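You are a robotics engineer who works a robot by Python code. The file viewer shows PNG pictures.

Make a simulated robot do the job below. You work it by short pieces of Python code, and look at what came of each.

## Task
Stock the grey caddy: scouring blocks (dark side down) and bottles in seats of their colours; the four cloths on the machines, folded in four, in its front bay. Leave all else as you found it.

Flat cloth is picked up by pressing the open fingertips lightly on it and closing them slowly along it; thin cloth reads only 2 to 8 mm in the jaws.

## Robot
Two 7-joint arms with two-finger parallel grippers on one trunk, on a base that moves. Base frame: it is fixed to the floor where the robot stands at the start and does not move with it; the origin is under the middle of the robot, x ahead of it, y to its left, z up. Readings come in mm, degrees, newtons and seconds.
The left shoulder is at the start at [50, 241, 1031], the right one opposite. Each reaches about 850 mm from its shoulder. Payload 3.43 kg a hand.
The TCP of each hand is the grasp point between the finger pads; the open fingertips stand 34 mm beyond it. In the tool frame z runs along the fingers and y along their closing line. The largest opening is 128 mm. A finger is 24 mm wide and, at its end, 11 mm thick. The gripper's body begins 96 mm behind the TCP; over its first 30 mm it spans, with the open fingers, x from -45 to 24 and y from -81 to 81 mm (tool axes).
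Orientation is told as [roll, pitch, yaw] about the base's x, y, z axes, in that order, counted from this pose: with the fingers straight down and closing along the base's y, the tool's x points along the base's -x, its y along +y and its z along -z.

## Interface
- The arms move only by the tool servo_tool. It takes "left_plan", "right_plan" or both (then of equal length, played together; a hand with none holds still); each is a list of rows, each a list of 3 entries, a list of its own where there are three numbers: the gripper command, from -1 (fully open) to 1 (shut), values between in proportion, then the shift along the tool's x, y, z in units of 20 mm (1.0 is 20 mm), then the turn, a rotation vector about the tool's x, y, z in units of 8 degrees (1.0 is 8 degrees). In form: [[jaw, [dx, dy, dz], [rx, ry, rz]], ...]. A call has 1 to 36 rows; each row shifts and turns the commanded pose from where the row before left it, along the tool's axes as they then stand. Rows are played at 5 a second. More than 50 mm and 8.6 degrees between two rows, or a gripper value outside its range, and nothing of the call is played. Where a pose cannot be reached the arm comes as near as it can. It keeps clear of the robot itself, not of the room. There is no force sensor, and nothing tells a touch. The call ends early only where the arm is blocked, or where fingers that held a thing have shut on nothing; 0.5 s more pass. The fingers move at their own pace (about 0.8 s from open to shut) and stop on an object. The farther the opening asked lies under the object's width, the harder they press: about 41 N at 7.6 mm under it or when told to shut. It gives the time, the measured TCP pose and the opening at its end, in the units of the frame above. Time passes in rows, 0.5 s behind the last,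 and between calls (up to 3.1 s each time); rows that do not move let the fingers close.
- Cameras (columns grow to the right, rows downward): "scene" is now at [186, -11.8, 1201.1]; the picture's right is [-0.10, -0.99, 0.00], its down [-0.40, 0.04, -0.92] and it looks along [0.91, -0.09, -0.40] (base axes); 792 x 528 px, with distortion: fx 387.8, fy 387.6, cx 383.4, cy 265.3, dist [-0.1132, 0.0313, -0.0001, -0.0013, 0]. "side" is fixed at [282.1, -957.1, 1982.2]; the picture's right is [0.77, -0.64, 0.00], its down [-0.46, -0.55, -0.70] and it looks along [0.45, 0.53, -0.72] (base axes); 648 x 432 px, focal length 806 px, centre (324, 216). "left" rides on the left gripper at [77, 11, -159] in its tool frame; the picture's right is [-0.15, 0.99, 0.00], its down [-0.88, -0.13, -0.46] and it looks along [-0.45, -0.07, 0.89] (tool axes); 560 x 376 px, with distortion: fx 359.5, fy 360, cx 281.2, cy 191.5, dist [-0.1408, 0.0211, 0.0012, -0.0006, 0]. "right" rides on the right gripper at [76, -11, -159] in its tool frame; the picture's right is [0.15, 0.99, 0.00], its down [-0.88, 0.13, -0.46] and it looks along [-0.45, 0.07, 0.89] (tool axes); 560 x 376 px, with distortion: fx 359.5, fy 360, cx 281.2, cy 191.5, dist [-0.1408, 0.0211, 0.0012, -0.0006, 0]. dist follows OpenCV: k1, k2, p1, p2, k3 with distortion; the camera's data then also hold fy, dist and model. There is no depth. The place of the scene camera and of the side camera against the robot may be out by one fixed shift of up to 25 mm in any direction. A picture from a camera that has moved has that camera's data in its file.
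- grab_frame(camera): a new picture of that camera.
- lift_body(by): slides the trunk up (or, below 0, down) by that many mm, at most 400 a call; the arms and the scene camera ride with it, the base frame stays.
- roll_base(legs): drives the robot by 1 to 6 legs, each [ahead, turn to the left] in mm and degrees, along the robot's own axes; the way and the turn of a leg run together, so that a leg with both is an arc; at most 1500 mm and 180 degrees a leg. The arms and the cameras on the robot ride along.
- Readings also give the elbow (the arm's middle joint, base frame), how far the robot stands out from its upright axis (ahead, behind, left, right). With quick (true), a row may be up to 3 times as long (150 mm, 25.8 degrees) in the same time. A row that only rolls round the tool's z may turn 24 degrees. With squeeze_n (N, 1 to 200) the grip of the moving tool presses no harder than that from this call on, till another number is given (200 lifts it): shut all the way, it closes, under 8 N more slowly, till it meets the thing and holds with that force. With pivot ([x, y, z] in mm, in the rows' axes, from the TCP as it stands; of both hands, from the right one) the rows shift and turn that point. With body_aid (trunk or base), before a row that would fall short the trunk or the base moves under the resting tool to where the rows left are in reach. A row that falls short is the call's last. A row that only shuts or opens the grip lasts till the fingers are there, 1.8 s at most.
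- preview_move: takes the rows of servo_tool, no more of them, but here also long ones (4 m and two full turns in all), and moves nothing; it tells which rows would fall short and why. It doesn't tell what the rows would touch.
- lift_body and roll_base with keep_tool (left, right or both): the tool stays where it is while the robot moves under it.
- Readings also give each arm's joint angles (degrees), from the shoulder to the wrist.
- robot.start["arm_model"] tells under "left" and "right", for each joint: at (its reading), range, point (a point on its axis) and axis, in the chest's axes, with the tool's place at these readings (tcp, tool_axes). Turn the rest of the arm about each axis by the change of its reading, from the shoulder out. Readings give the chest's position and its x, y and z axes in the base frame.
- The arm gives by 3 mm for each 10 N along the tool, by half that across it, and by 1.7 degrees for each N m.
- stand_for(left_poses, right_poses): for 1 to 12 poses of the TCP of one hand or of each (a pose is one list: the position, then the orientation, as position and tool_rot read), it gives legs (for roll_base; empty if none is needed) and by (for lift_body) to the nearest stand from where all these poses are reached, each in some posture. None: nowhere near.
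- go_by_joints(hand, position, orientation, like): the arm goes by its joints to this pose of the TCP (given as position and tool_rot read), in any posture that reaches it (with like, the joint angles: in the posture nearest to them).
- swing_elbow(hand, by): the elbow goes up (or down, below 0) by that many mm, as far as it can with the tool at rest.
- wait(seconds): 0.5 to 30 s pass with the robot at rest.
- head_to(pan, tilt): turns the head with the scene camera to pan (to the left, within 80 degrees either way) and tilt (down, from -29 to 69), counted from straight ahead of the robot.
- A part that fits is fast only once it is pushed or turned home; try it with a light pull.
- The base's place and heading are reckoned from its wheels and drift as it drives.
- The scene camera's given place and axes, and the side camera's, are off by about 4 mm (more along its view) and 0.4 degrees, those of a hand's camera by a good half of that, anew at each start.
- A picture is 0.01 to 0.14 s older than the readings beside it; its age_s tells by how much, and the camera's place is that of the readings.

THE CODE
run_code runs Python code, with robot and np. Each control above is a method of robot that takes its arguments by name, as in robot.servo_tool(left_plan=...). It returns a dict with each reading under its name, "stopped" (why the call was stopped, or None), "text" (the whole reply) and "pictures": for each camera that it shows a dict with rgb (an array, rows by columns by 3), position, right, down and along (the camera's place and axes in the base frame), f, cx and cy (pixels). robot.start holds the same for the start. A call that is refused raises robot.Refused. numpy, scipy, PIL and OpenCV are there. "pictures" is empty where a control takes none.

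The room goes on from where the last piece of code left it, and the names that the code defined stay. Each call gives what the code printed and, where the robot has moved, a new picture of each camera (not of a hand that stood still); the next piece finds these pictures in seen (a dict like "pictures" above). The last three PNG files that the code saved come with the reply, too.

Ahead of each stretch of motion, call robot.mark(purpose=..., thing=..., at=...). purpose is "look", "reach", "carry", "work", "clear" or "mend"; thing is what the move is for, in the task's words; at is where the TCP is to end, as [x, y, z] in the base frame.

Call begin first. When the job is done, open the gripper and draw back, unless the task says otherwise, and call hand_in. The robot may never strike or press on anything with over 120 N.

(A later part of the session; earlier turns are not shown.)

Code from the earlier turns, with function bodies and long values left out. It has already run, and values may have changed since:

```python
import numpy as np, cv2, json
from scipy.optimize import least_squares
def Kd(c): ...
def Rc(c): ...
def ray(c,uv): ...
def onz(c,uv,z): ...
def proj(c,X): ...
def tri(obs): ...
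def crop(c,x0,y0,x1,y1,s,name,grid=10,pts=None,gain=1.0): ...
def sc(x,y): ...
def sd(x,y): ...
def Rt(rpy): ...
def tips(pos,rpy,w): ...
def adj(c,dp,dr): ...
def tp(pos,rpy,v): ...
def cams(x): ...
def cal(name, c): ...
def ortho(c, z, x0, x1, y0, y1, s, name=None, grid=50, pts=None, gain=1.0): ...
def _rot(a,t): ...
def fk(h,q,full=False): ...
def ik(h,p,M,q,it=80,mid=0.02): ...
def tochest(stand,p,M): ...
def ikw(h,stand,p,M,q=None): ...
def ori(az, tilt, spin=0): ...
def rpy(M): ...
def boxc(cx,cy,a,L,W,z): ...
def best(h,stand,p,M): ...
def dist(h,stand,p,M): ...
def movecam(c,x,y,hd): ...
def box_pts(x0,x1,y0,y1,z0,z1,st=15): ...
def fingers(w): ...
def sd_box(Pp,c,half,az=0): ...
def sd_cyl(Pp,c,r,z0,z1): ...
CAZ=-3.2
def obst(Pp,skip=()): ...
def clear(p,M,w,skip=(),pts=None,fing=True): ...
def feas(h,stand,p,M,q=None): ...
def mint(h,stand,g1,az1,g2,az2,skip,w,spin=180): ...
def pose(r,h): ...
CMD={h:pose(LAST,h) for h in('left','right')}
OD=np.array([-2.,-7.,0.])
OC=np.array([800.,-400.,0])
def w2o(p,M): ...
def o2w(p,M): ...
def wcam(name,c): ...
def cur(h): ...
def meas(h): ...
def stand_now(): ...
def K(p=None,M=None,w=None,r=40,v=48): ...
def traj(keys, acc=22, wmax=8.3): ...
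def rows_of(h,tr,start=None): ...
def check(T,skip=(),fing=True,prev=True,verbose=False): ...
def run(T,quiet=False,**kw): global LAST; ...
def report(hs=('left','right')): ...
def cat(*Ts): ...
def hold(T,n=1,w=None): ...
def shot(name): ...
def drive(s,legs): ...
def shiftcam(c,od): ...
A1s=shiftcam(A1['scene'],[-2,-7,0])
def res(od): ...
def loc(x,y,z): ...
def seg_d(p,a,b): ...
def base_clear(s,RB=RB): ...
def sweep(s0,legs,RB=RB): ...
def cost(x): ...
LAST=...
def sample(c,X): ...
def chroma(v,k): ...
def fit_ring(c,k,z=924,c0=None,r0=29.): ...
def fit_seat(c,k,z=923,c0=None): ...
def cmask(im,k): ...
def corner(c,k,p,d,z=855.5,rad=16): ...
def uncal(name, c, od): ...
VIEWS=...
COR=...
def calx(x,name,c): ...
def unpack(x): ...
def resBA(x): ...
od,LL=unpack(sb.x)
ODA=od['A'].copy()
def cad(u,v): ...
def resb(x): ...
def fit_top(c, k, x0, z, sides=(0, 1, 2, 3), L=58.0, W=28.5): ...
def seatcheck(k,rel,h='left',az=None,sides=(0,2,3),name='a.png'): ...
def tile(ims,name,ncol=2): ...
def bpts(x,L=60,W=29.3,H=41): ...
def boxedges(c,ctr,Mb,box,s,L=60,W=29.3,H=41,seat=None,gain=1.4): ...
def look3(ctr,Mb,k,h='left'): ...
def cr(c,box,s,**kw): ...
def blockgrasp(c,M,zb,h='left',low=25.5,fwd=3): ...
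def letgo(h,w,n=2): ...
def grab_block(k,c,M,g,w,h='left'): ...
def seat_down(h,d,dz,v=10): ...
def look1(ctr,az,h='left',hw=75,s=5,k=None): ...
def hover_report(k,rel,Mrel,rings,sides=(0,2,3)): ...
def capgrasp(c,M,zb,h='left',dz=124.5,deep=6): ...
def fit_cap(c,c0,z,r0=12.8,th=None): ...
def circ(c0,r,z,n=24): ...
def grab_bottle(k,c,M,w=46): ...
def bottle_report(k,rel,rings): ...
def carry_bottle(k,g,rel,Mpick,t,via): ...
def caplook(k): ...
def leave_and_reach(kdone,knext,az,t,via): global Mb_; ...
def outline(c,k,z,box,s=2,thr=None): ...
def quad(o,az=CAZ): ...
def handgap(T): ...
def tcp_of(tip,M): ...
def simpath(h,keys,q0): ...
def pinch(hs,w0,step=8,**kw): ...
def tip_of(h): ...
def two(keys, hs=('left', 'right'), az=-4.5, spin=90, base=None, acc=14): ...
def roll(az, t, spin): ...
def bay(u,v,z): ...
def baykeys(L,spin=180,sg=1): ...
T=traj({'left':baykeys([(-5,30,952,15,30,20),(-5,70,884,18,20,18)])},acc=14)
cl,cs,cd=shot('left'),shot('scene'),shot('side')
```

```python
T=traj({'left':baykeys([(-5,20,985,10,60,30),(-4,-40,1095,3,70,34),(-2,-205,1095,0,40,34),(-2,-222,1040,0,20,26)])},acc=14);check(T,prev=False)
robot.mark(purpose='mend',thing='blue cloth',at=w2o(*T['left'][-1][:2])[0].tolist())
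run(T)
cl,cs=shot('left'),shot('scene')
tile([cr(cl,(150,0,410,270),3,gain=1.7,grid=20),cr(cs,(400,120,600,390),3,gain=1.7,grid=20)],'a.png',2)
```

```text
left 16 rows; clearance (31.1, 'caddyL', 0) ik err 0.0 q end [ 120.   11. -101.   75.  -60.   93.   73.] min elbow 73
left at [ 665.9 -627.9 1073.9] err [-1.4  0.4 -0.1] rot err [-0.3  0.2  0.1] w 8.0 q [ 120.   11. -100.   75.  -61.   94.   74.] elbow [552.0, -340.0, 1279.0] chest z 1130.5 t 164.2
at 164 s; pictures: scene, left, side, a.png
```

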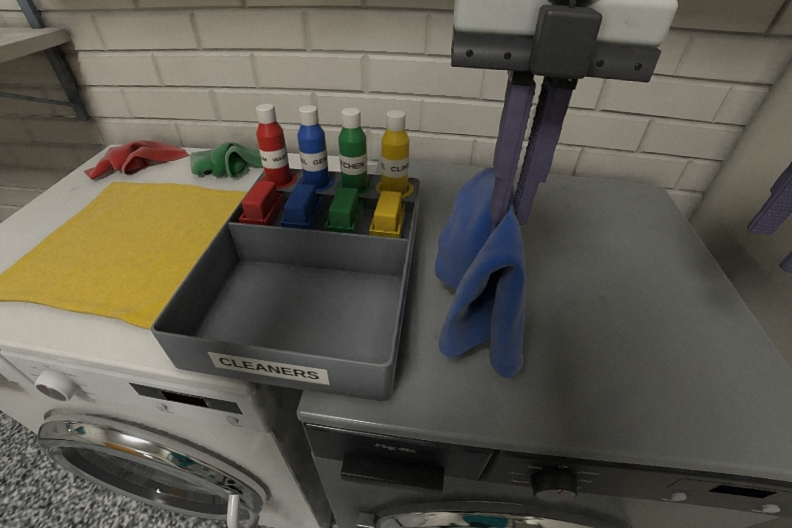

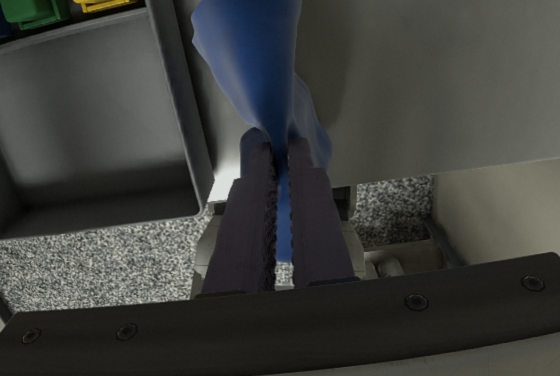

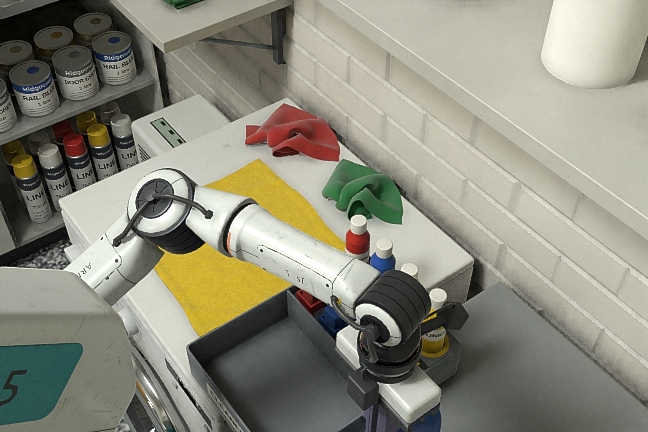

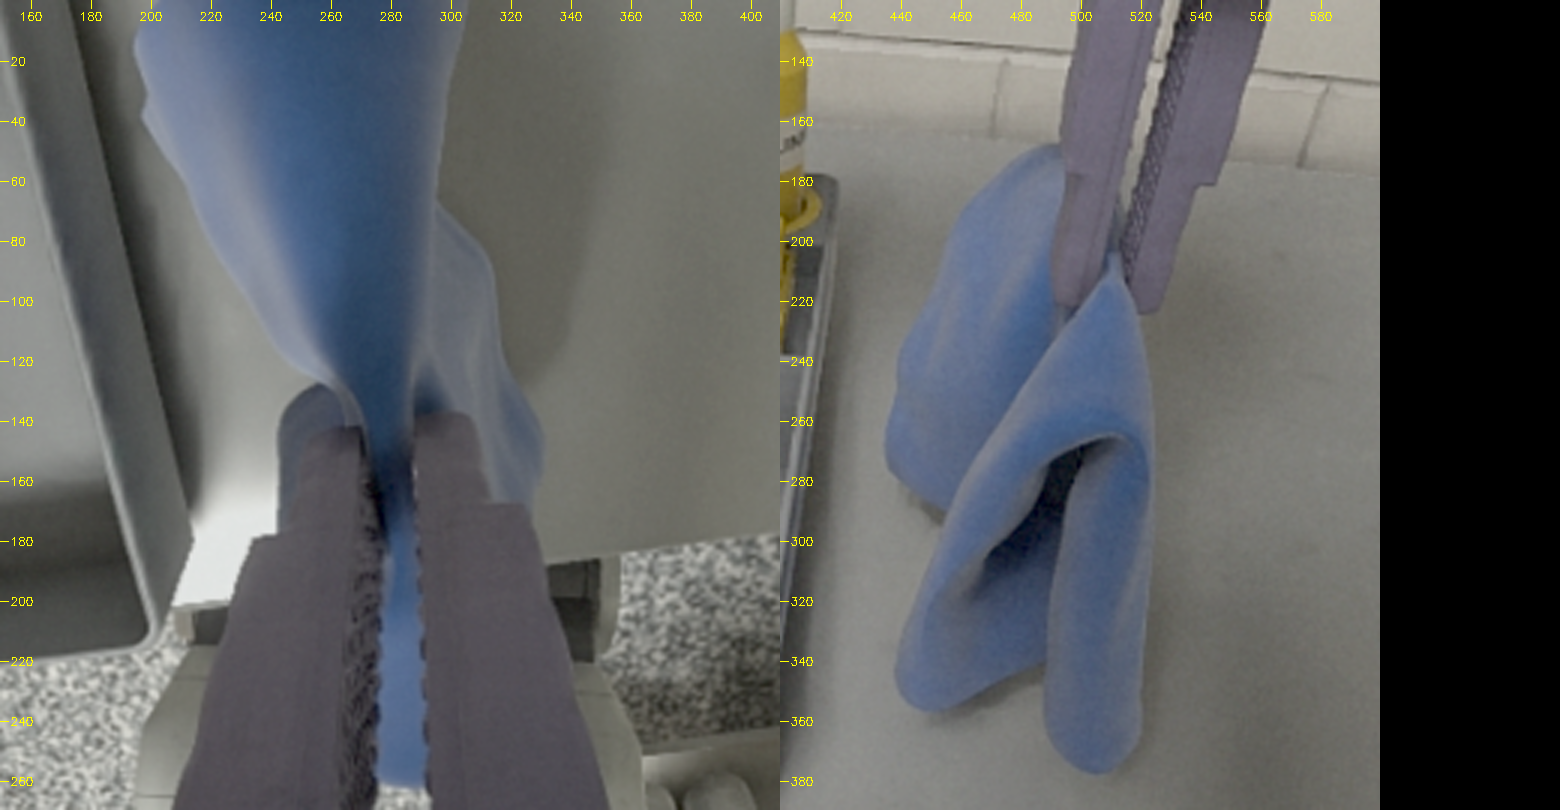

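```python
SWEEP=[(-5,-127,1019,4,40,26),(-5,-72,1000,10,40,24),(-5,-40,958,16,30,22),(-5,-22,922,20,25,20),(-5,25,896,20,30,18),(-5,70,884,18,20,16)]
T=traj({'left':baykeys(SWEEP)},acc=14);check(T,prev=False)
robot.mark(purpose='carry',thing='blue cloth',at=w2o(*T['left'][-1][:2])[0].tolist())
run(T)
def baylook(h='left',z=862):
    cl,cs,cd=shot(h),shot('scene'),shot('side')
    tile([ortho(c,z,580,790,-545,-270,2.3,gain=g) for c,g in((cl,2.0),(cd,1.5),(cs,1.5))],'a.png',3)
baylook()
```

```text
left 18 rows; clearance (23.3, 'caddyL', 17) ik err 0.0 q end [ 97.  78. -95. 111. -75.  78.  44.] min elbow 77
left at [ 680.4 -325.2  916.3] err [-0.8  0.8 -0. ] rot err [-0.2  0.2 -0.1] w 8.0 q [ 108.   77. -108.  111.  -73.   75.   42.] elbow [442.0, -42.0, 1151.0] chest z 1130.1 t 168.4
at 169 s; pictures: scene, left, side, a.png
```

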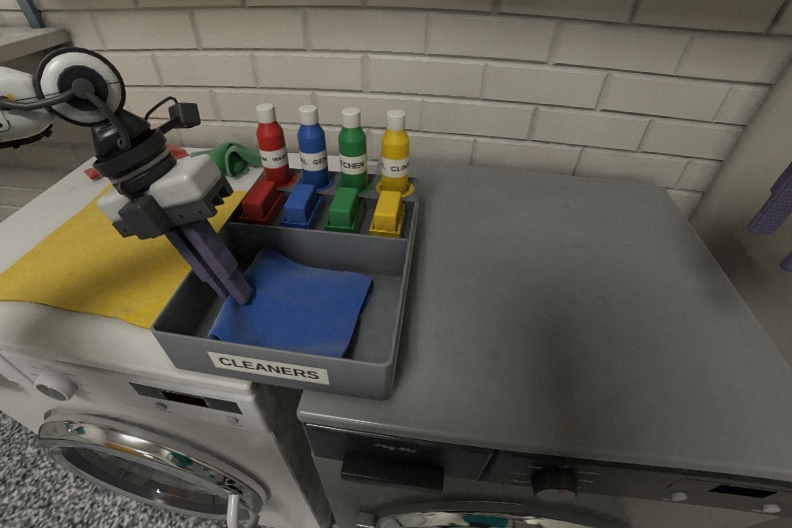

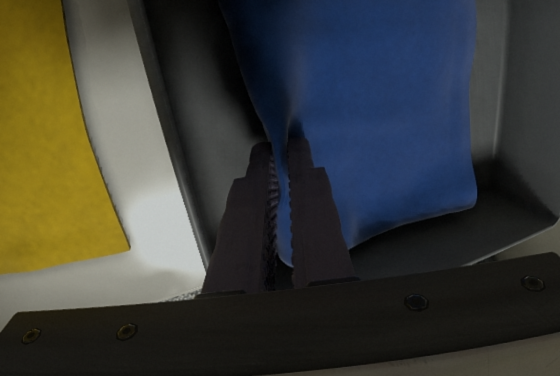

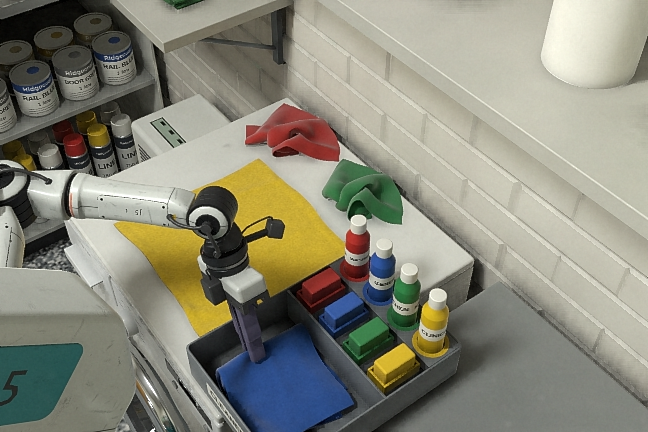

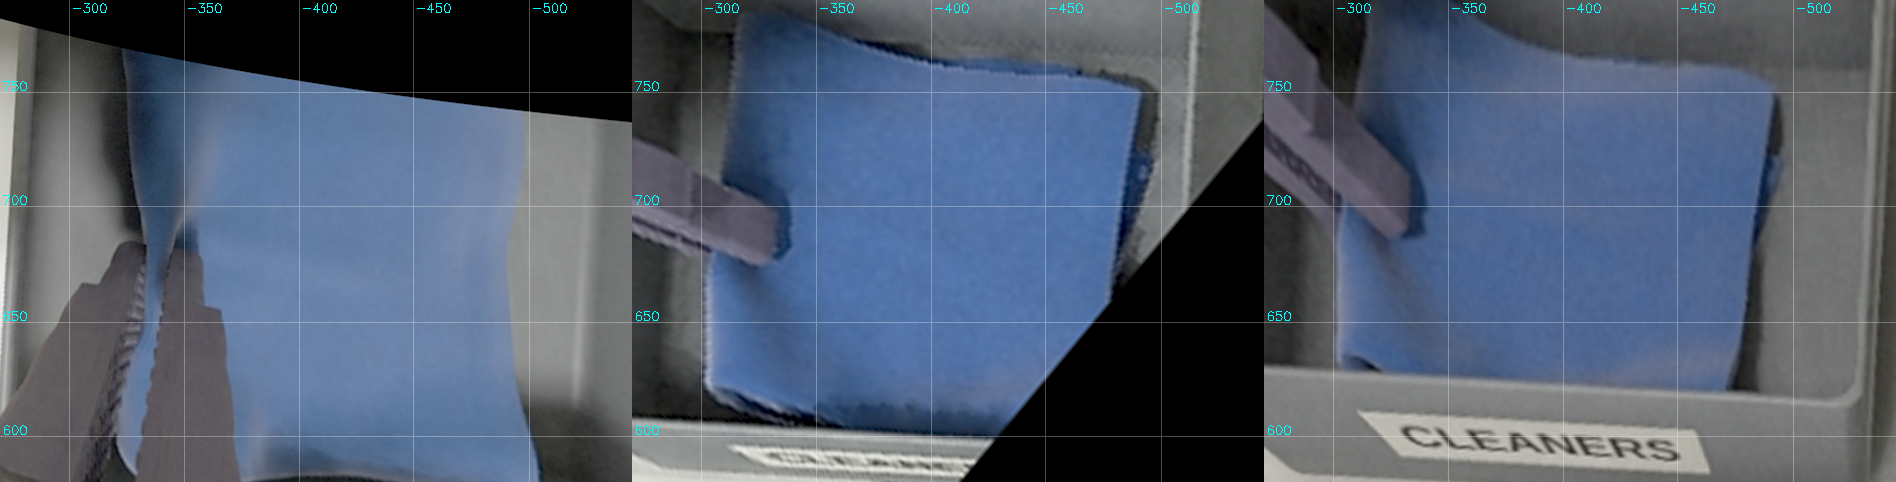

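```python
pc,Mc=cur('left');hd=stand_now()[2]
robot.mark(purpose='clear',thing='blue cloth',at=w2o(loc(465,215,1095),Mc)[0].tolist())
run({'left':[(pc,Mc,28)]},quiet=True)
T=traj({'left':[K(pc-40*Mc[:,2],w=32,r=20,v=22),K(pc+[0,12,110],roll(CAZ,8,170),w=42,r=60),K(loc(465,215,1095),ori(hd,0,110),w=44)],
        'right':[K(cur('right')[0]+[-8,25,8]),K([640,-800,1090],ori(hd,0,105)),K(loc(385,-10,1120),ori(hd,0,100),w=44)]})
check(T);print(handgap(T))
run(T);print(LAST['stands out']);e=np.array(LAST['right_elbow'])-LAST['chest position'];print('elbow local',np.array(LAST['chest axes'])@e)
baylook()
```

```text
left 14 rows; clearance (9.5, 'caddyL', 0) ik err 0.0 q end [121.  40. -97.  89. -67. 103. -20.] min elbow 89
right 14 rows; clearance (96.2, 'arm-rwall', 0) ik err 0.0 q end [ 136.   12. -105.   88.  -45.   89.  150.] min elbow 65
every row is in reach
74.0
left at [ 705.6 -440.3 1095.9] err [-1.4  0.1  0.9] rot err [ 0.   0.  -0.1] w 43.0 q [118.  41. -94.  90. -68. 105. -19.] elbow [541.0, -186.0, 1249.0] chest z 1131.4 t 173.0
right at [ 571.9 -638.2 1119.9] err [-0.8 -0.3 -0.1] rot err [ 0.1 -0.   0. ] w 44.8 q [ 135.   12. -104.   89.  -46.   89.  150.] elbow [353.0, -877.0, 1345.0] chest z 1131.4 t 173.0
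[530.0, 280.0, 490.0, 350.0]
elbow local [ 270.7 -288.8  213.6]
at 173 s; pictures: scene, right, left, side, a.png
```

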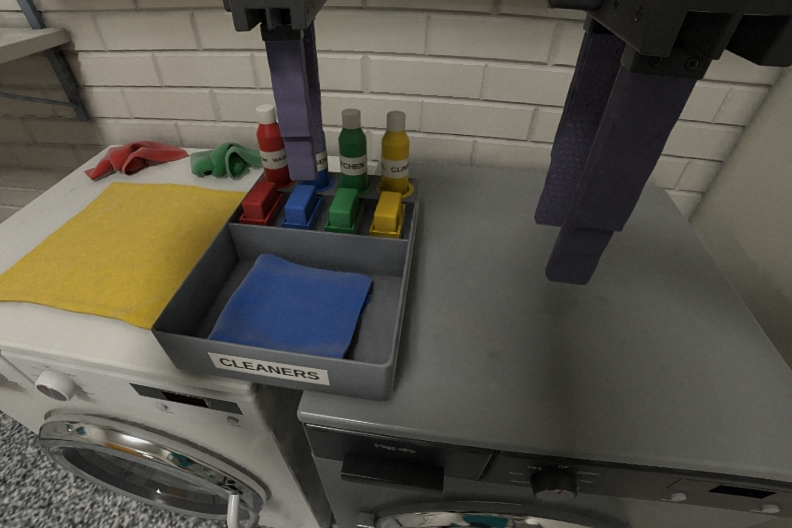

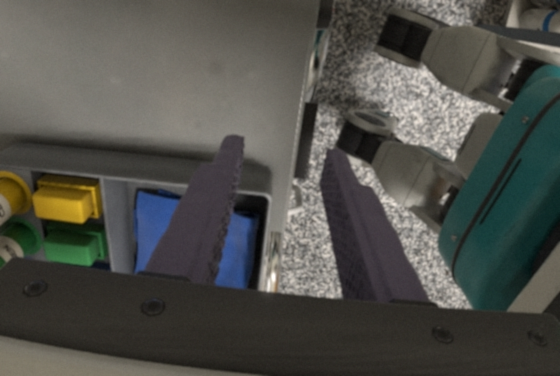

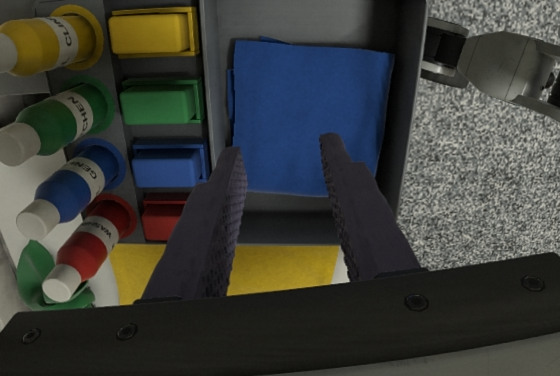

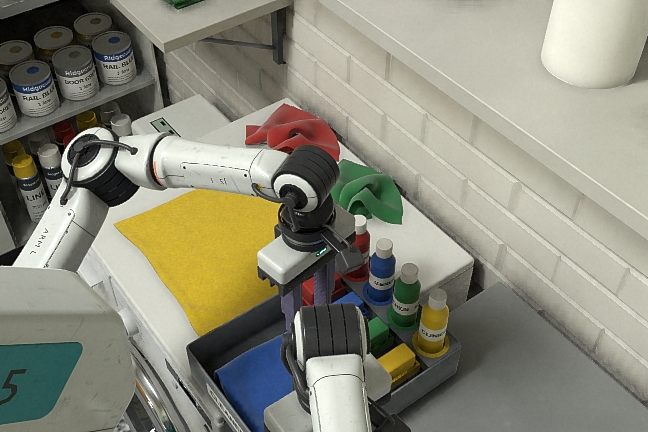

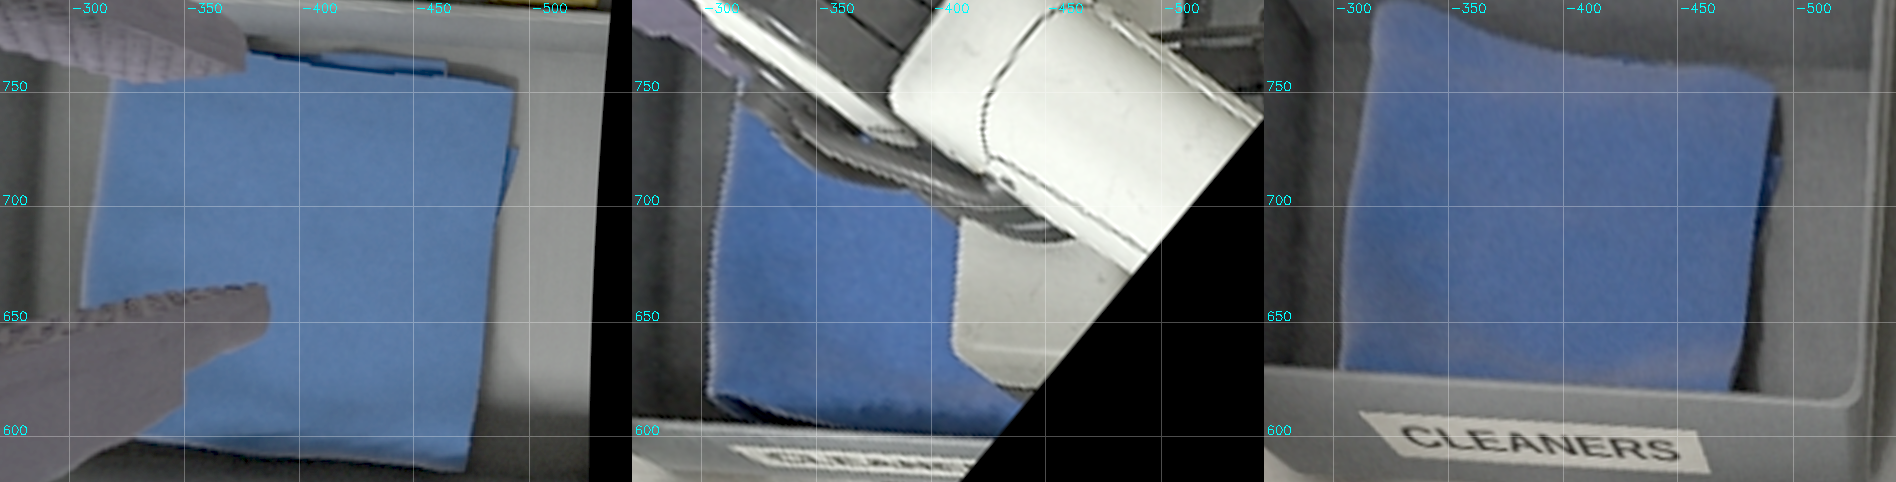

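```python
robot.mark(purpose='clear',thing='right arm, to pass the shelf post',at=LAST['right_position'])
LAST=robot.swing_elbow(hand='right',by=70);print(LAST['stopped'],LAST['stands out'],LAST['right_joint angles'])
e=np.array(LAST['chest axes'])@(np.array(LAST['right_elbow'])-LAST['chest position']);print('elbow local',e)
RB=[(e[0],e[1],66),((e[0]+50)/2,(e[1]-241)/2,60),(50,-241,66),(-200,-100,80),(-200,100,80),(-60,-170,70)]
s0=np.array(stand_now()[:3]);print(s0)
for a,L0,b in[(-50,-20,0),(-52,-30,0),(-48,-30,-12),(-45,-40,-20)]:
    f=lambda x:[[L0,a],[x[0],b],[x[1],x[2]]]
    sol=least_squares(lambda x:(drive(s0,f(x)+[[x[3],0]])-[185,-38,-6.4]).tolist()+[x[1]+0],[-500,0,60,150]).x
    legs=f(sol)+[[sol[3],0]];o,s=sweep(s0,legs,RB);print(np.round(legs).tolist(),o.min(0),s,drive(s0,legs[:3]))
```

```text
None [530.0, 280.0, 490.0, 300.0] [157.5, -0.4, -134.5, 88.6, -16.0, 75.5, 127.4]
elbow local [ 181.4 -224.9  281.1]
[ 202.8 -531.2  -14.6]
[[-20.0, -50.0], [-562.0, 0.0], [0.0, 58.0], [239.0, 0.0]] [28.8 18.4] [185.  -38.   -6.4] [-52.8 -11.3  -6.4]
[[-30.0, -52.0], [-544.0, 0.0], [-0.0, 60.0], [221.0, 0.0]] [24.9 19.2] [185.  -38.   -6.4] [-34.8 -13.3  -6.4]
[[-30.0, -48.0], [-535.0, -12.0], [0.0, 68.0], [201.0, 0.0]] [26.1 19.2] [185.  -38.   -6.4] [-14.6 -15.6  -6.4]
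[[-40.0, -45.0], [-527.0, -20.0], [-0.0, 73.0], [197.0, 0.0]] [24.5 20.1] [185.  -38.   -6.4] [-10.8 -16.   -6.4]
at 174 s; pictures: scene, side
```

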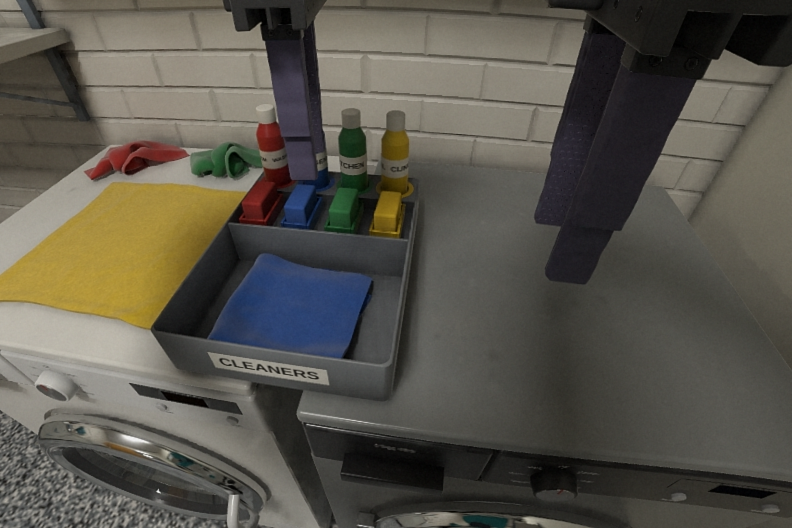

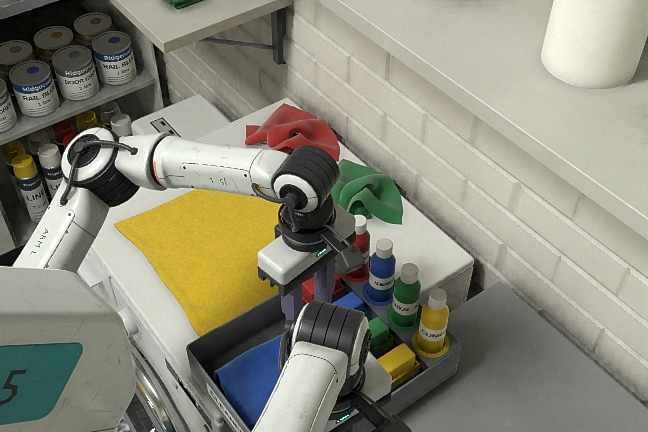

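```python
robot.mark(purpose='reach',thing='yellow cloth',at=[812,-80,888])
LAST=robot.roll_base(legs=[[-30,-48],[-530,-13],[0,69]]);print(LAST['stopped'],LAST['robot x, y, heading'])
if not LAST['stopped']:LAST=robot.head_to(pan=-10,tilt=43)
for h in CMD:CMD[h]=pose(LAST,h)
print(np.array(stand_now()))
```

```text
None [-14.8, -5.1, -8.7]
[  14.3  -13.1   -7.7 1131. ]
at 184 s; pictures: scene, right, left, side
```

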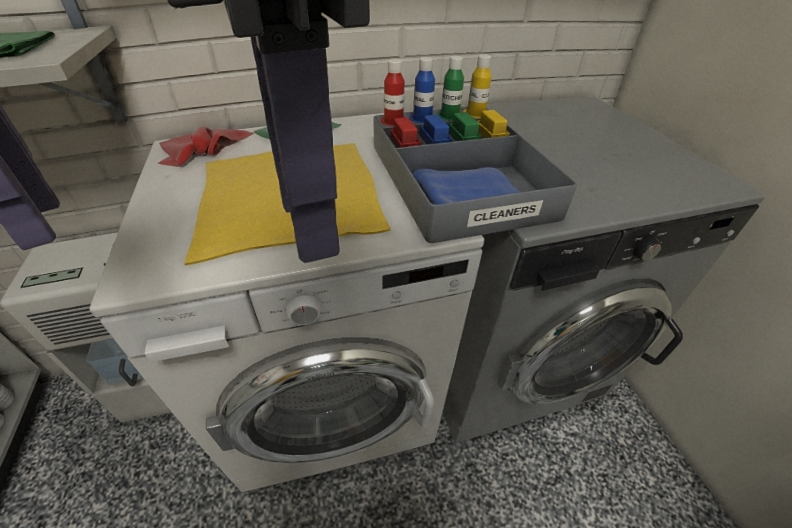

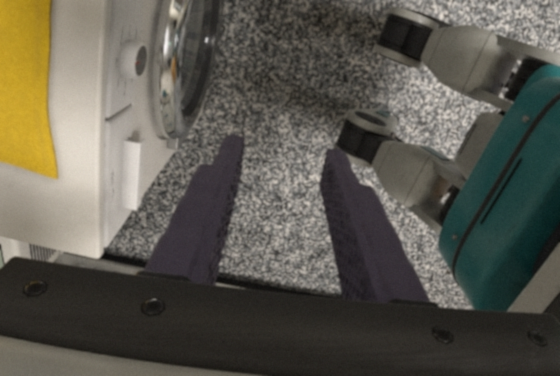

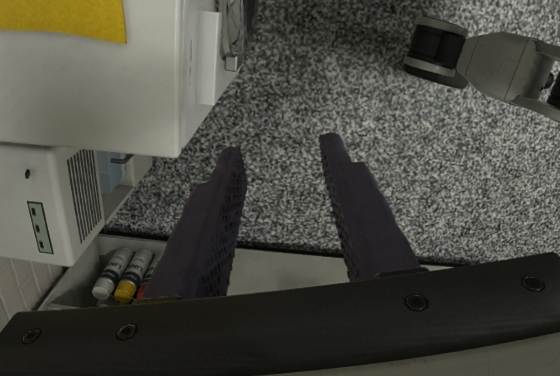

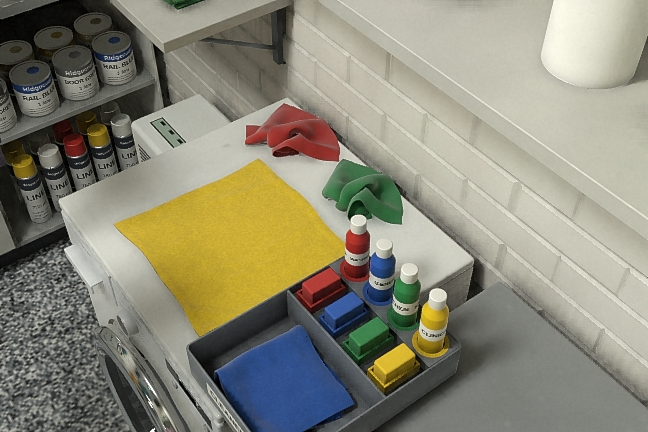

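```python
def localize(obs):
    raw={k:cal(k,robot.grab_frame(camera=k)['pictures'][k]) for k in {o[0] for o in obs}}
    s=least_squares(lambda od:np.concatenate([proj(shiftcam(raw[k],od),X)-uv for k,X,uv in obs]),OD,loss='soft_l1');OD[:]=s.x;print('OD',OD,'res',s.fun.round(1),'stand',np.array(stand_now()))
localize([('scene',LL['yFL'],(185,263)),('scene',LL['yFR'],(390,229.5)),('scene',LL['yBL'],(208,161)),('scene',LL['yBR'],(355,144)),('left',LL['yFL'],(127,43)),('right',LL['yFL'],(57,177))])
Bq=_rot([0,0,1],np.radians(ODA[2]));print('earlier stand',Bq.T@(np.array([251.6,-35.9,0])-OC-[ODA[0],ODA[1],0])+OC,-6.93-ODA[2])
s0=np.array(stand_now()[:3])
sol=least_squares(lambda x:(drive(s0,[x])-[244,-42,-6.6])*[1,.25,6],[250,0]).x;print(sol,drive(s0,[sol]))
```

```text
Traceback (most recent call last):
  File "code76", line 5, in <module>
    localize([('scene',LL['yFL'],(185,263)),('scene',LL['yFR'],(390,229.5)),('scene',LL['yBL'],(208,161)),('scene',LL['yBR'],(355,144)),('left',LL['yFL'],(127,43)),('right',LL['yFL'],(57,177))])
    ~~~~~~~~^^^^^^^^^^^^^^^^^^^^^^^^^^^^^^^^^^^^^^^^^^^^^^^^^^^^^^^^^^^^^^^^^^^^^^^^^^^^^^^^^^^^^^^^^^^^^^^^^^^^^^^^^^^^^^^^^^^^^^^^^^^^^^^^^^^^^^^^^^^^^^^^^^^^^^^^^^^^^^^^^^^^^^^^^^^^^^^^^^^^^^
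  File "code76", line 3, in localize
    raw={k:cal(k,robot.grab_frame(camera=k)['pictures'][k]) for k in {o[0] for o in obs}}
           ~~~^^^^^^^^^^^^^^^^^^^^^^^^^^^^^^^^^^^^^^^^^^^^^
  File "code5", line 10, in cal
    M0=Rc(c0).T; M=Rc(c).T
       ~~^^^^
  File "code2", line 9, in Rc
    M=np.array([c['right'],c['down'],c['along']],float)
                ~^^^^^^^^^
TypeError: 'int' object is not subscriptable
at 184 s; pictures: none, as the robot has not moved
```

```python
L0=robot.start['pictures']['left'];R0=robot.start['pictures']['right'];S0=robot.start['pictures']['scene']
localize([('scene',LL['yFL'],(185,263)),('scene',LL['yFR'],(390,229.5)),('scene',LL['yBL'],(208,161)),('scene',LL['yBR'],(355,144)),('left',LL['yFL'],(127,43)),('right',LL['yFL'],(57,177))])
Bq=_rot([0,0,1],np.radians(ODA[2]));print('earlier stand',Bq.T@(np.array([251.6,-35.9,0])-OC-[ODA[0],ODA[1],0])+OC,-6.93-ODA[2])
s0=np.array(stand_now()[:3])
sol=least_squares(lambda x:(drive(s0,[x])-[244,-42,-6.6])*[1,.25,6],[250,0]).x;print(sol,drive(s0,[sol]))
```

```text
OD [-18.9   0.8  -0.7] res [ 0.3  0.3 -0.1  0.7 -0.5  1.4  0.2 -0.1 -0.7 -0.6 -0.   0.6] stand [   1.5  -16.7   -7.8 1131. ]
earlier stand [254.7 -34.8   0. ] -6.614485976036996
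[244.3   1.2] [244.  -47.3  -6.6]
at 184 s; pictures: none, as the robot has not moved
```

```python
robot.mark(purpose='reach',thing='yellow cloth',at=[795,-80,888])
LAST=robot.roll_base(legs=[[244,1.2]]);print(LAST['stopped'],LAST['robot x, y, heading'])
for h in CMD:CMD[h]=pose(LAST,h)
print(np.array(stand_now()));report()
for n in('scene','left','right'):
    c=shot(n);print(n,{k:proj(c,LL[k]).round(1).tolist() for k in('yFL','yFR','yBL','yBR')})
```

```text
None [229.3, -37.9, -7.7]
[ 244.1  -47.    -6.7 1131. ]
left at [ 730.1  112.4 1095.4] err [0. 0. 0.] rot err [0. 0. 0.] w 43.0 q [118.  41. -94.  90. -68. 105. -19.] elbow [551.0, 350.0, 1248.0] chest z 1131.0 t 186.2
right at [ 625.6 -101.9 1119.5] err [0. 0. 0.] rot err [0. 0. 0.] w 44.8 q [ 157.   -0. -134.   88.  -16.   76.  128.] elbow [381.0, -286.0, 1412.0] chest z 1131.0 t 186.2
scene {'yFL': [156.1, 410.7], 'yFR': [438.5, 356.6], 'yBL': [194.9, 230.2], 'yBR': [382.1, 204.5]}
left {'yFL': [346.9, 75.1], 'yFR': [416.5, -276.7], 'yBL': [55.7, 31.7], 'yBR': [-5.2, -464.0]}
right {'yFL': [226.7, 220.3], 'yFR': [290.4, -33.4], 'yBL': [3.1, 161.0], 'yBR': [3.9, -102.2]}
at 186 s; pictures: scene, right, left, side
```

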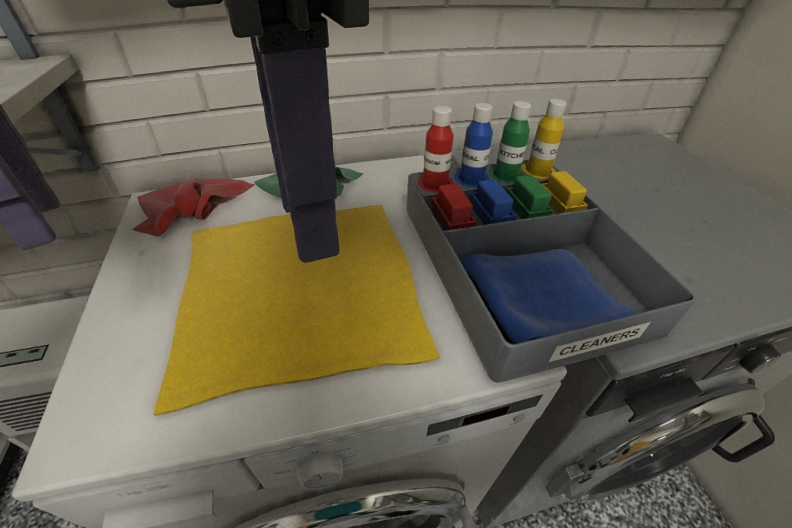

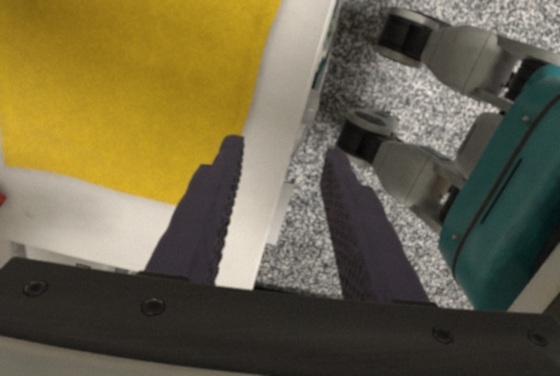

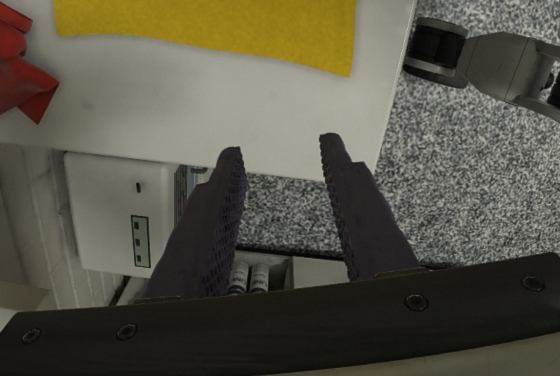

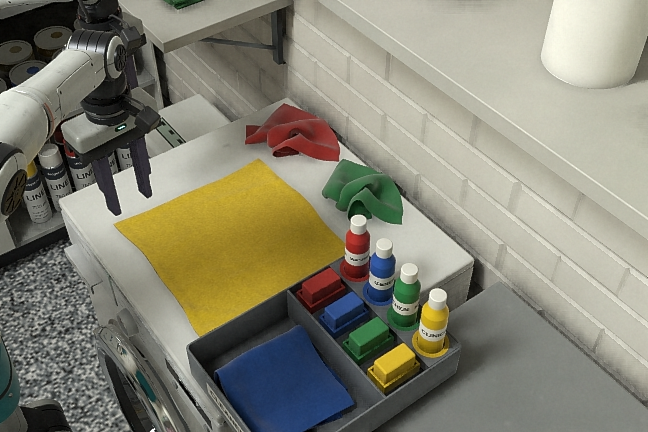

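```python
obs=[]
for n,l in(('scene',('yFL','yFR','yBL','yBR')),('left',('yFL','yBL'))):
    c=shot(n)
    for k in l:X=corner(c,COR[k][0],LL[k],COR[k][2],z=854.5,rad=18);obs.append((n,LL[k],proj(c,X)))
localize(obs)
o=outline(A1s and shiftcam(cal('left',VIEWS[6][1]),ODA),'yellow',854.5,(600,1010,-290,115));
o2=outline(shot('side'),'yellow',854.5,(600,1010,-238,115))
for y in(60,10,-80,-175,-220):
    xs=o[np.abs(o[:,1]-y)<2,0];x2=o2[np.abs(o2[:,1]-y)<2,0];print(y,xs.min(),xs.max(),(xs.min()+xs.max())/2,'|',x2.min(),x2.max(),(x2.min()+x2.max())/2)
Mp=ori(-3.6,0,90);PL=np.array([822.5,8,887.]);PR=np.array([809.5,-178,887.])
T=traj({'left':[K(PL+[-12,15,90],Mp,w=42,r=70),K(PL+[0,0,22],Mp,w=42,r=12,v=40),K(PL,Mp,w=42,v=10)],
        'right':[K(PR+[-22,8,90],Mp,w=42),K(PR+[0,0,22],Mp,w=42),K(PR,Mp,w=42)]})
check(T,skip=('table',));print(handgap(T))
```

```text
OD [-18.    2.8  -0.3] res [ 0.4 -1.  -0.4 -0.1  0.3 -0.3  0.4  0.3  0.4  0.2  0.6  0.4] stand [ 245.5  -45.3   -7.1 1131. ]
60 659.75 983.25 821.5 | 659.75 983.25 821.5
10 663.75 980.75 822.25 | 664.25 981.75 823.0
-80 655.75 981.75 818.75 | 656.25 982.75 819.5
-175 645.75 966.25 806.0 | 647.25 967.75 807.5
-220 638.75 963.25 801.0 | 639.75 995.25 817.5
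left 10 rows; clearance (114.7, 'tshelf', 3) ik err 0.0 q end [  96.   20. -103.   68.  -80.   82.  -40.] min elbow 68
right 10 rows; clearance (63.4, 'botred', 9) ik err 0.0 q end [ 104.    5. -122.   57.  -60.   74.  130.] min elbow 57
every row is in reach
40.0
at 186 s; pictures: scene, side
```

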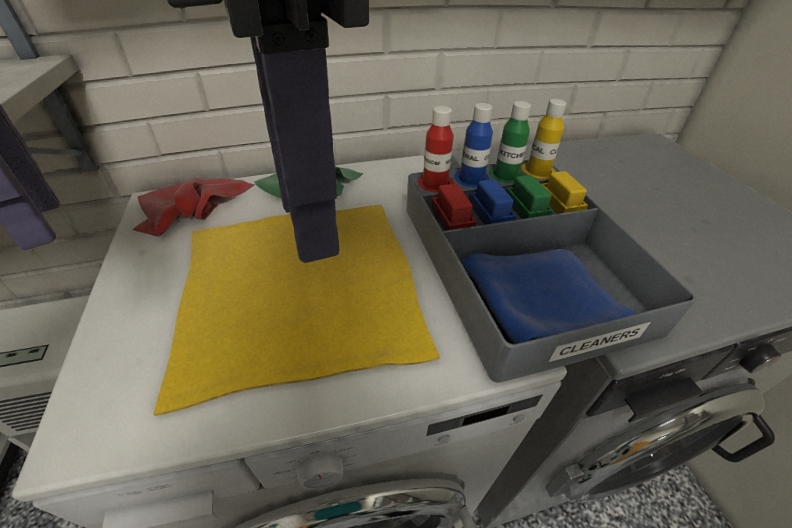

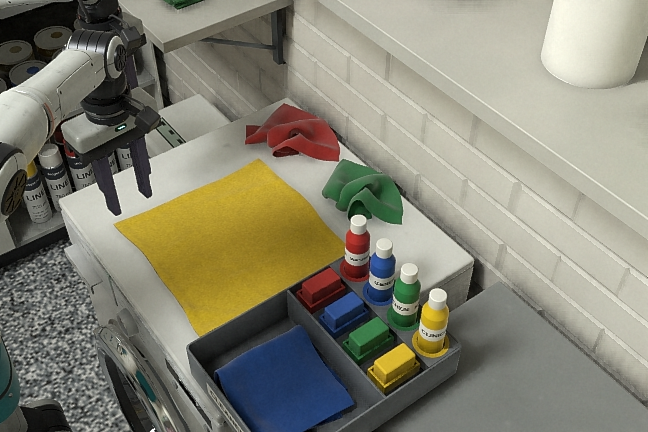

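```python
PL=np.array([822,8,887.]);PR=np.array([807.5,-178,887.])
def prev_keys(kk):
    pl={}
    for h,ks in kk.items():
        pl[h+'_plan']=rows_of(h,[(p,M,44) for p,M in ks])[0]
    print(robot.preview_move(**pl)['text'][:500])
for name,seq in{'toward':[((0,0,0),0),((15,0,165),6),((10,0,140),6),((-60,4,60),12),((-125,8,15),18)],'away':[((0,0,0),0),((-110,7,165),0),((-115,7,140),0),((-45,3,60),-4),((20,0,13),-8)]}.items():
    print(name);kk={}
    for h,P_,q0 in(('left',PL,[100,20,-110,68,-75,80,-40]),('right',PR,[106,4,-128,57,-55,72,128])):
        kk[h]=[(tcp_of(P_+d+np.array([0,0,-34]),ori(-4.3,t,90)),ori(-4.3,t,90)) for d,t in seq];simpath(h,kk[h],q0)
    prev_keys(kk)
```

```text
toward
   left [822.   8. 887.] [  98.   19. -105.   68.  -79.   81.  -41.] e 0 0 [ 630.  235. 1165.]
   left [ 833.    8. 1052.] [ 113.   18. -100.   64.  -74.   93.  -43.] e 0 0 [ 611.  232. 1244.]
   left [ 828.    8. 1027.] [ 111.   20. -101.   68.  -75.   90.  -40.] e 0 0 [ 613.  241. 1234.]
   left [755.  13. 946.] [ 108.   31. -104.  101.  -87.   79.  -19.] e 0 0 [ 605.  297. 1210.]
   left [687.  17. 900.] [ 104.   35. -107.  121. -103.   77.    1.] e 0 0 [ 602.  315. 1191.]
   right [ 808. -178.  887.] [ 102.    6. -117.   58.  -66.   76.  133.] e 0 0 [ 566. -345. 1187.]
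   right [ 819. -178. 1052.] [ 115.    6. -108.   53.  -65.   89.  131.] e 0 0 [ 545. -341. 1257.]
   right [ 814. -178. 1027.] [ 113.    9. -107.   58.  -68.   87.  134.] e 0 0 [ 547. -354. 1246.]
   right [ 740. -173.  946.] [ 112.   21. -110.   94.  -81.   73.  158.] e 0 0 [ 530. -416. 1235.]
   right [ 672. -169.  900.] [  75.   27.  -76.  116. -117.  100.  170.] e 0 0 [ 525. -449. 1064.]
every row is in reach
away
   left [822.   8. 887.] [  98.   19. -105.   68.  -79.   81.  -41.] e 0 0 [ 630.  235. 1165.]
   left [ 712.   15. 1052.] [118.  29. -99.  92. -66.  94. -25.] e 0 0 [ 590.  288. 1259.]
   left [ 707.   15. 1027.] [ 116.   30. -101.   96.  -67.   91.  -23.] e 0 0 [ 591.  292. 1252.]
   left [779.  11. 947.] [ 105.   23. -104.   76.  -72.   88.  -37.] e 0 0 [ 621.  253. 1200.]
   left [847.   8. 900.] [  95.    9. -103.   42.  -73.   92.  -55.] e 0 0 [ 635.  179. 1153.]
   right [ 808. -178.  887.] [ 102.    6. -117.   58.  -66.   76.  133.] e 0 0 [ 566. -345. 1187.]
   right [ 698. -171. 1052.] [ 125.   18. -110.   86.  -57.   86.  147.] e 0 0 [ 504. -401. 1297.]
   right [ 692. -171. 1027.] [ 124.   19. -111.   89.  -58.   83.  149.] e 0 0 [ 506. -405. 1290.]
   right [ 765. -175.  947.] [ 108.   11. -112.   67.  -63.   84.  137.] e 0 0 [ 553. -368. 1220.]
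   right [ 832. -178.  900.] [ 91.  -9. -95.  16. -81.  97. 113.] e 0 0 [ 574. -258. 1135.]
every row is in reach
at 186 s; pictures: scene, side
```

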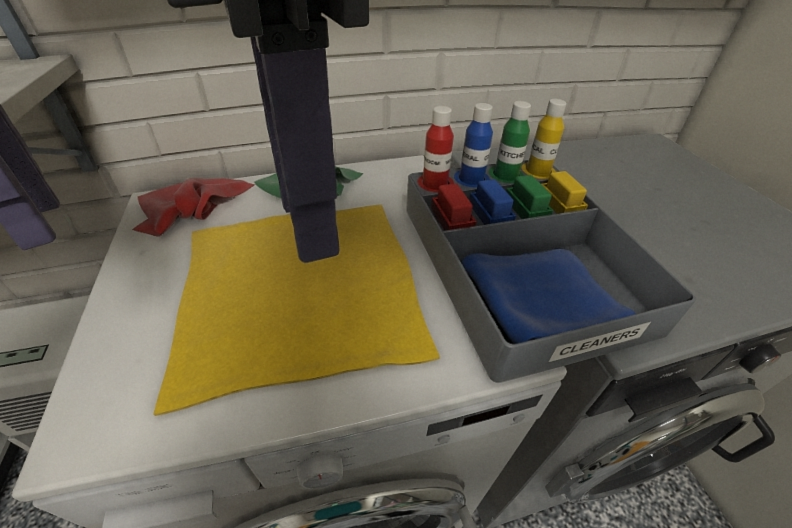

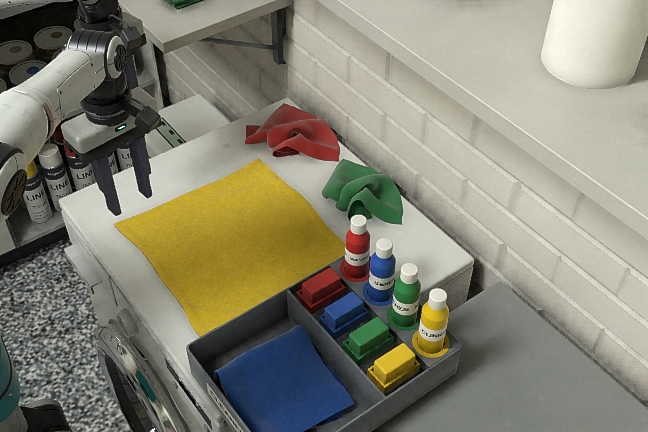

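```python
Mp=ori(-4.3,0,90)
T=traj({'left':[K(PL+[-12,15,90],Mp,w=42,r=70),K(PL+[0,0,22],Mp,w=42,r=12,v=40),K(PL,Mp,w=42,v=10)],
        'right':[K(PR+[-22,8,90],Mp,w=42),K(PR+[0,0,22],Mp,w=42),K(PR,Mp,w=42)]})
robot.mark(purpose='reach',thing='yellow cloth',at=w2o(PL,Mp)[0].tolist())
run(T)
e=[(meas(h)[0]-cur(h)[0])[2] for h in('left','right')]
if .6<min(e) and max(e)<4:
    robot.mark(purpose='work',thing='yellow cloth, first fold',at=w2o(PL,Mp)[0].tolist())
    pinch(('left','right'),42,step=7,squeeze_n=35)
```

```text
left at [821.7   7.6 888. ] err [-0.3 -0.4  1. ] rot err [ 0.2 -0.  -0.1] w 42.0 q [  95.   20. -100.   68.  -82.   84.  -40.] elbow [617.0, 241.0, 1154.0] chest z 1130.8 t 189.3
right at [ 807.8 -178.   888.3] err [0.3 0.  1.3] rot err [-0.  -0.1 -0.1] w 41.5 q [ 106.    4. -125.   58.  -57.   72.  130.] elbow [547.0, -330.0, 1205.0] chest z 1130.8 t 189.3
left at [821.6   7.7 888.3] err [-0.4 -0.3  1.3] rot err [ 0.1 -0.2 -0.2] w 5.8 q [  95.   20. -100.   68.  -82.   84.  -40.] elbow [616.0, 242.0, 1154.0] chest z 1130.8 t 191.4
right at [ 807.4 -177.7  888.7] err [-0.1  0.3  1.7] rot err [ 0.1 -0.3 -0.1] w 5.8 q [ 106.    4. -125.   58.  -57.   72.  131.] elbow [546.0, -331.0, 1206.0] chest z 1130.8 t 191.4
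at 191 s; pictures: scene, right, left, side
```

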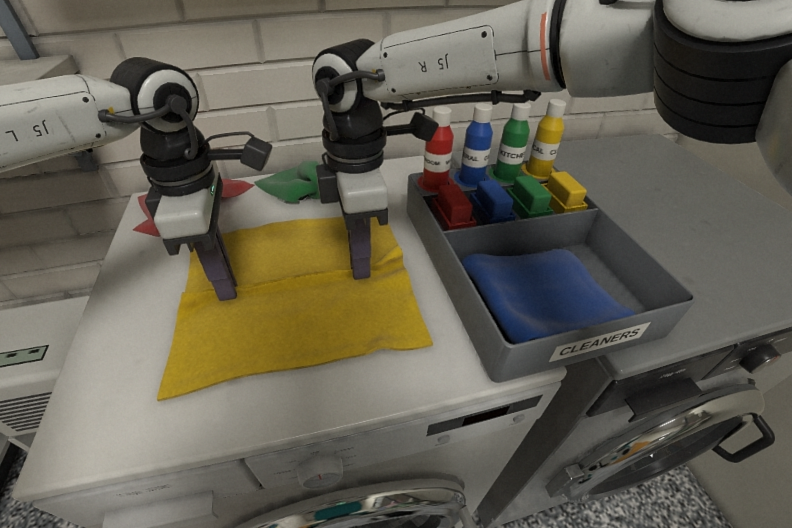

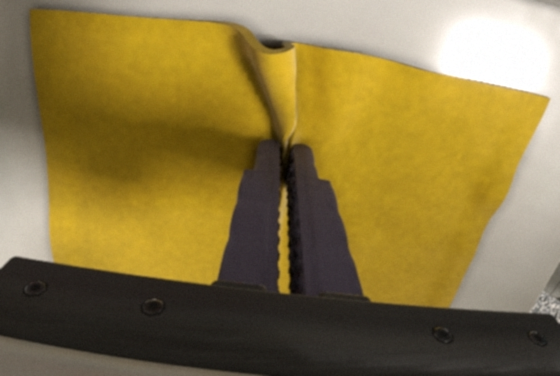

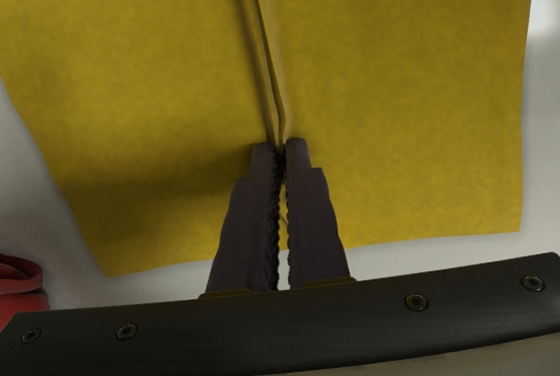

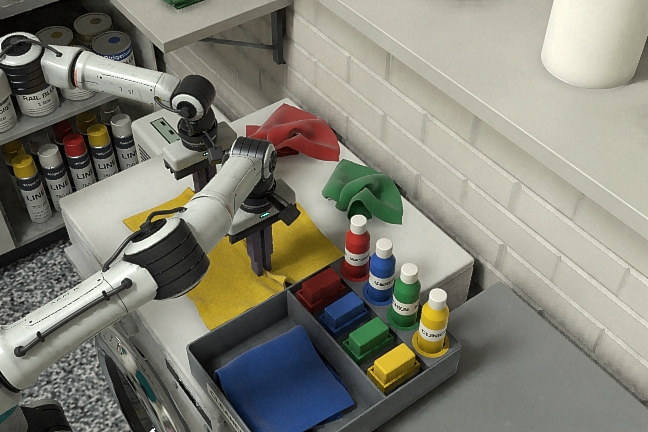

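```python
BASE={h:tip_of(h) for h in('left','right')}
ax=np.array([np.cos(np.radians(-4.3)),np.sin(np.radians(-4.3)),0]);up=np.array([0,0,1.]);sy=np.array([0,8.,0])
T=two([(70*up-8*ax,0,None,40,25),(178*up-60*ax+sy,0,None,60,32),(172*up-172*ax+sy,0,None,14,30),(143*up-172*ax+sy,0,None,10,16),(118*up-125*ax+sy,-2,None,30,20),(60*up-68*ax+sy,-7,None,50,22),(15*up-14*ax+sy,-12,None,20,18)],base=BASE,az=-4.3)
check(T,skip=('table',));run(T)
```

```text
left 24 rows; clearance (114.7, 'tshelf', 5) ik err 0.0 q end [  96.   14. -104.   51.  -70.   93.  -51.] min elbow 51
right 24 rows; clearance (55.6, 'botred', 23) ik err 0.0 q end [  96.   -3. -111.   33.  -62.   94.  121.] min elbow 33
every row is in reach
left at [815.5  15.6 901.2] err [ 0.4 -0.9 -0.1] rot err [ 0.3 -0.3 -0.3] w 5.5 q [ 94.  14. -99.  52. -75.  96. -50.] elbow [620.0, 209.0, 1149.0] chest z 1130.8 t 196.7
right at [ 801.2 -169.4  901.9] err [0.6 0.1 0.6] rot err [-0.1 -0.4 -0.1] w 5.8 q [  99.   -4. -122.   34.  -52.   91.  120.] elbow [556.0, -284.0, 1171.0] chest z 1130.8 t 196.7
at 197 s; pictures: scene, right, left, side
```

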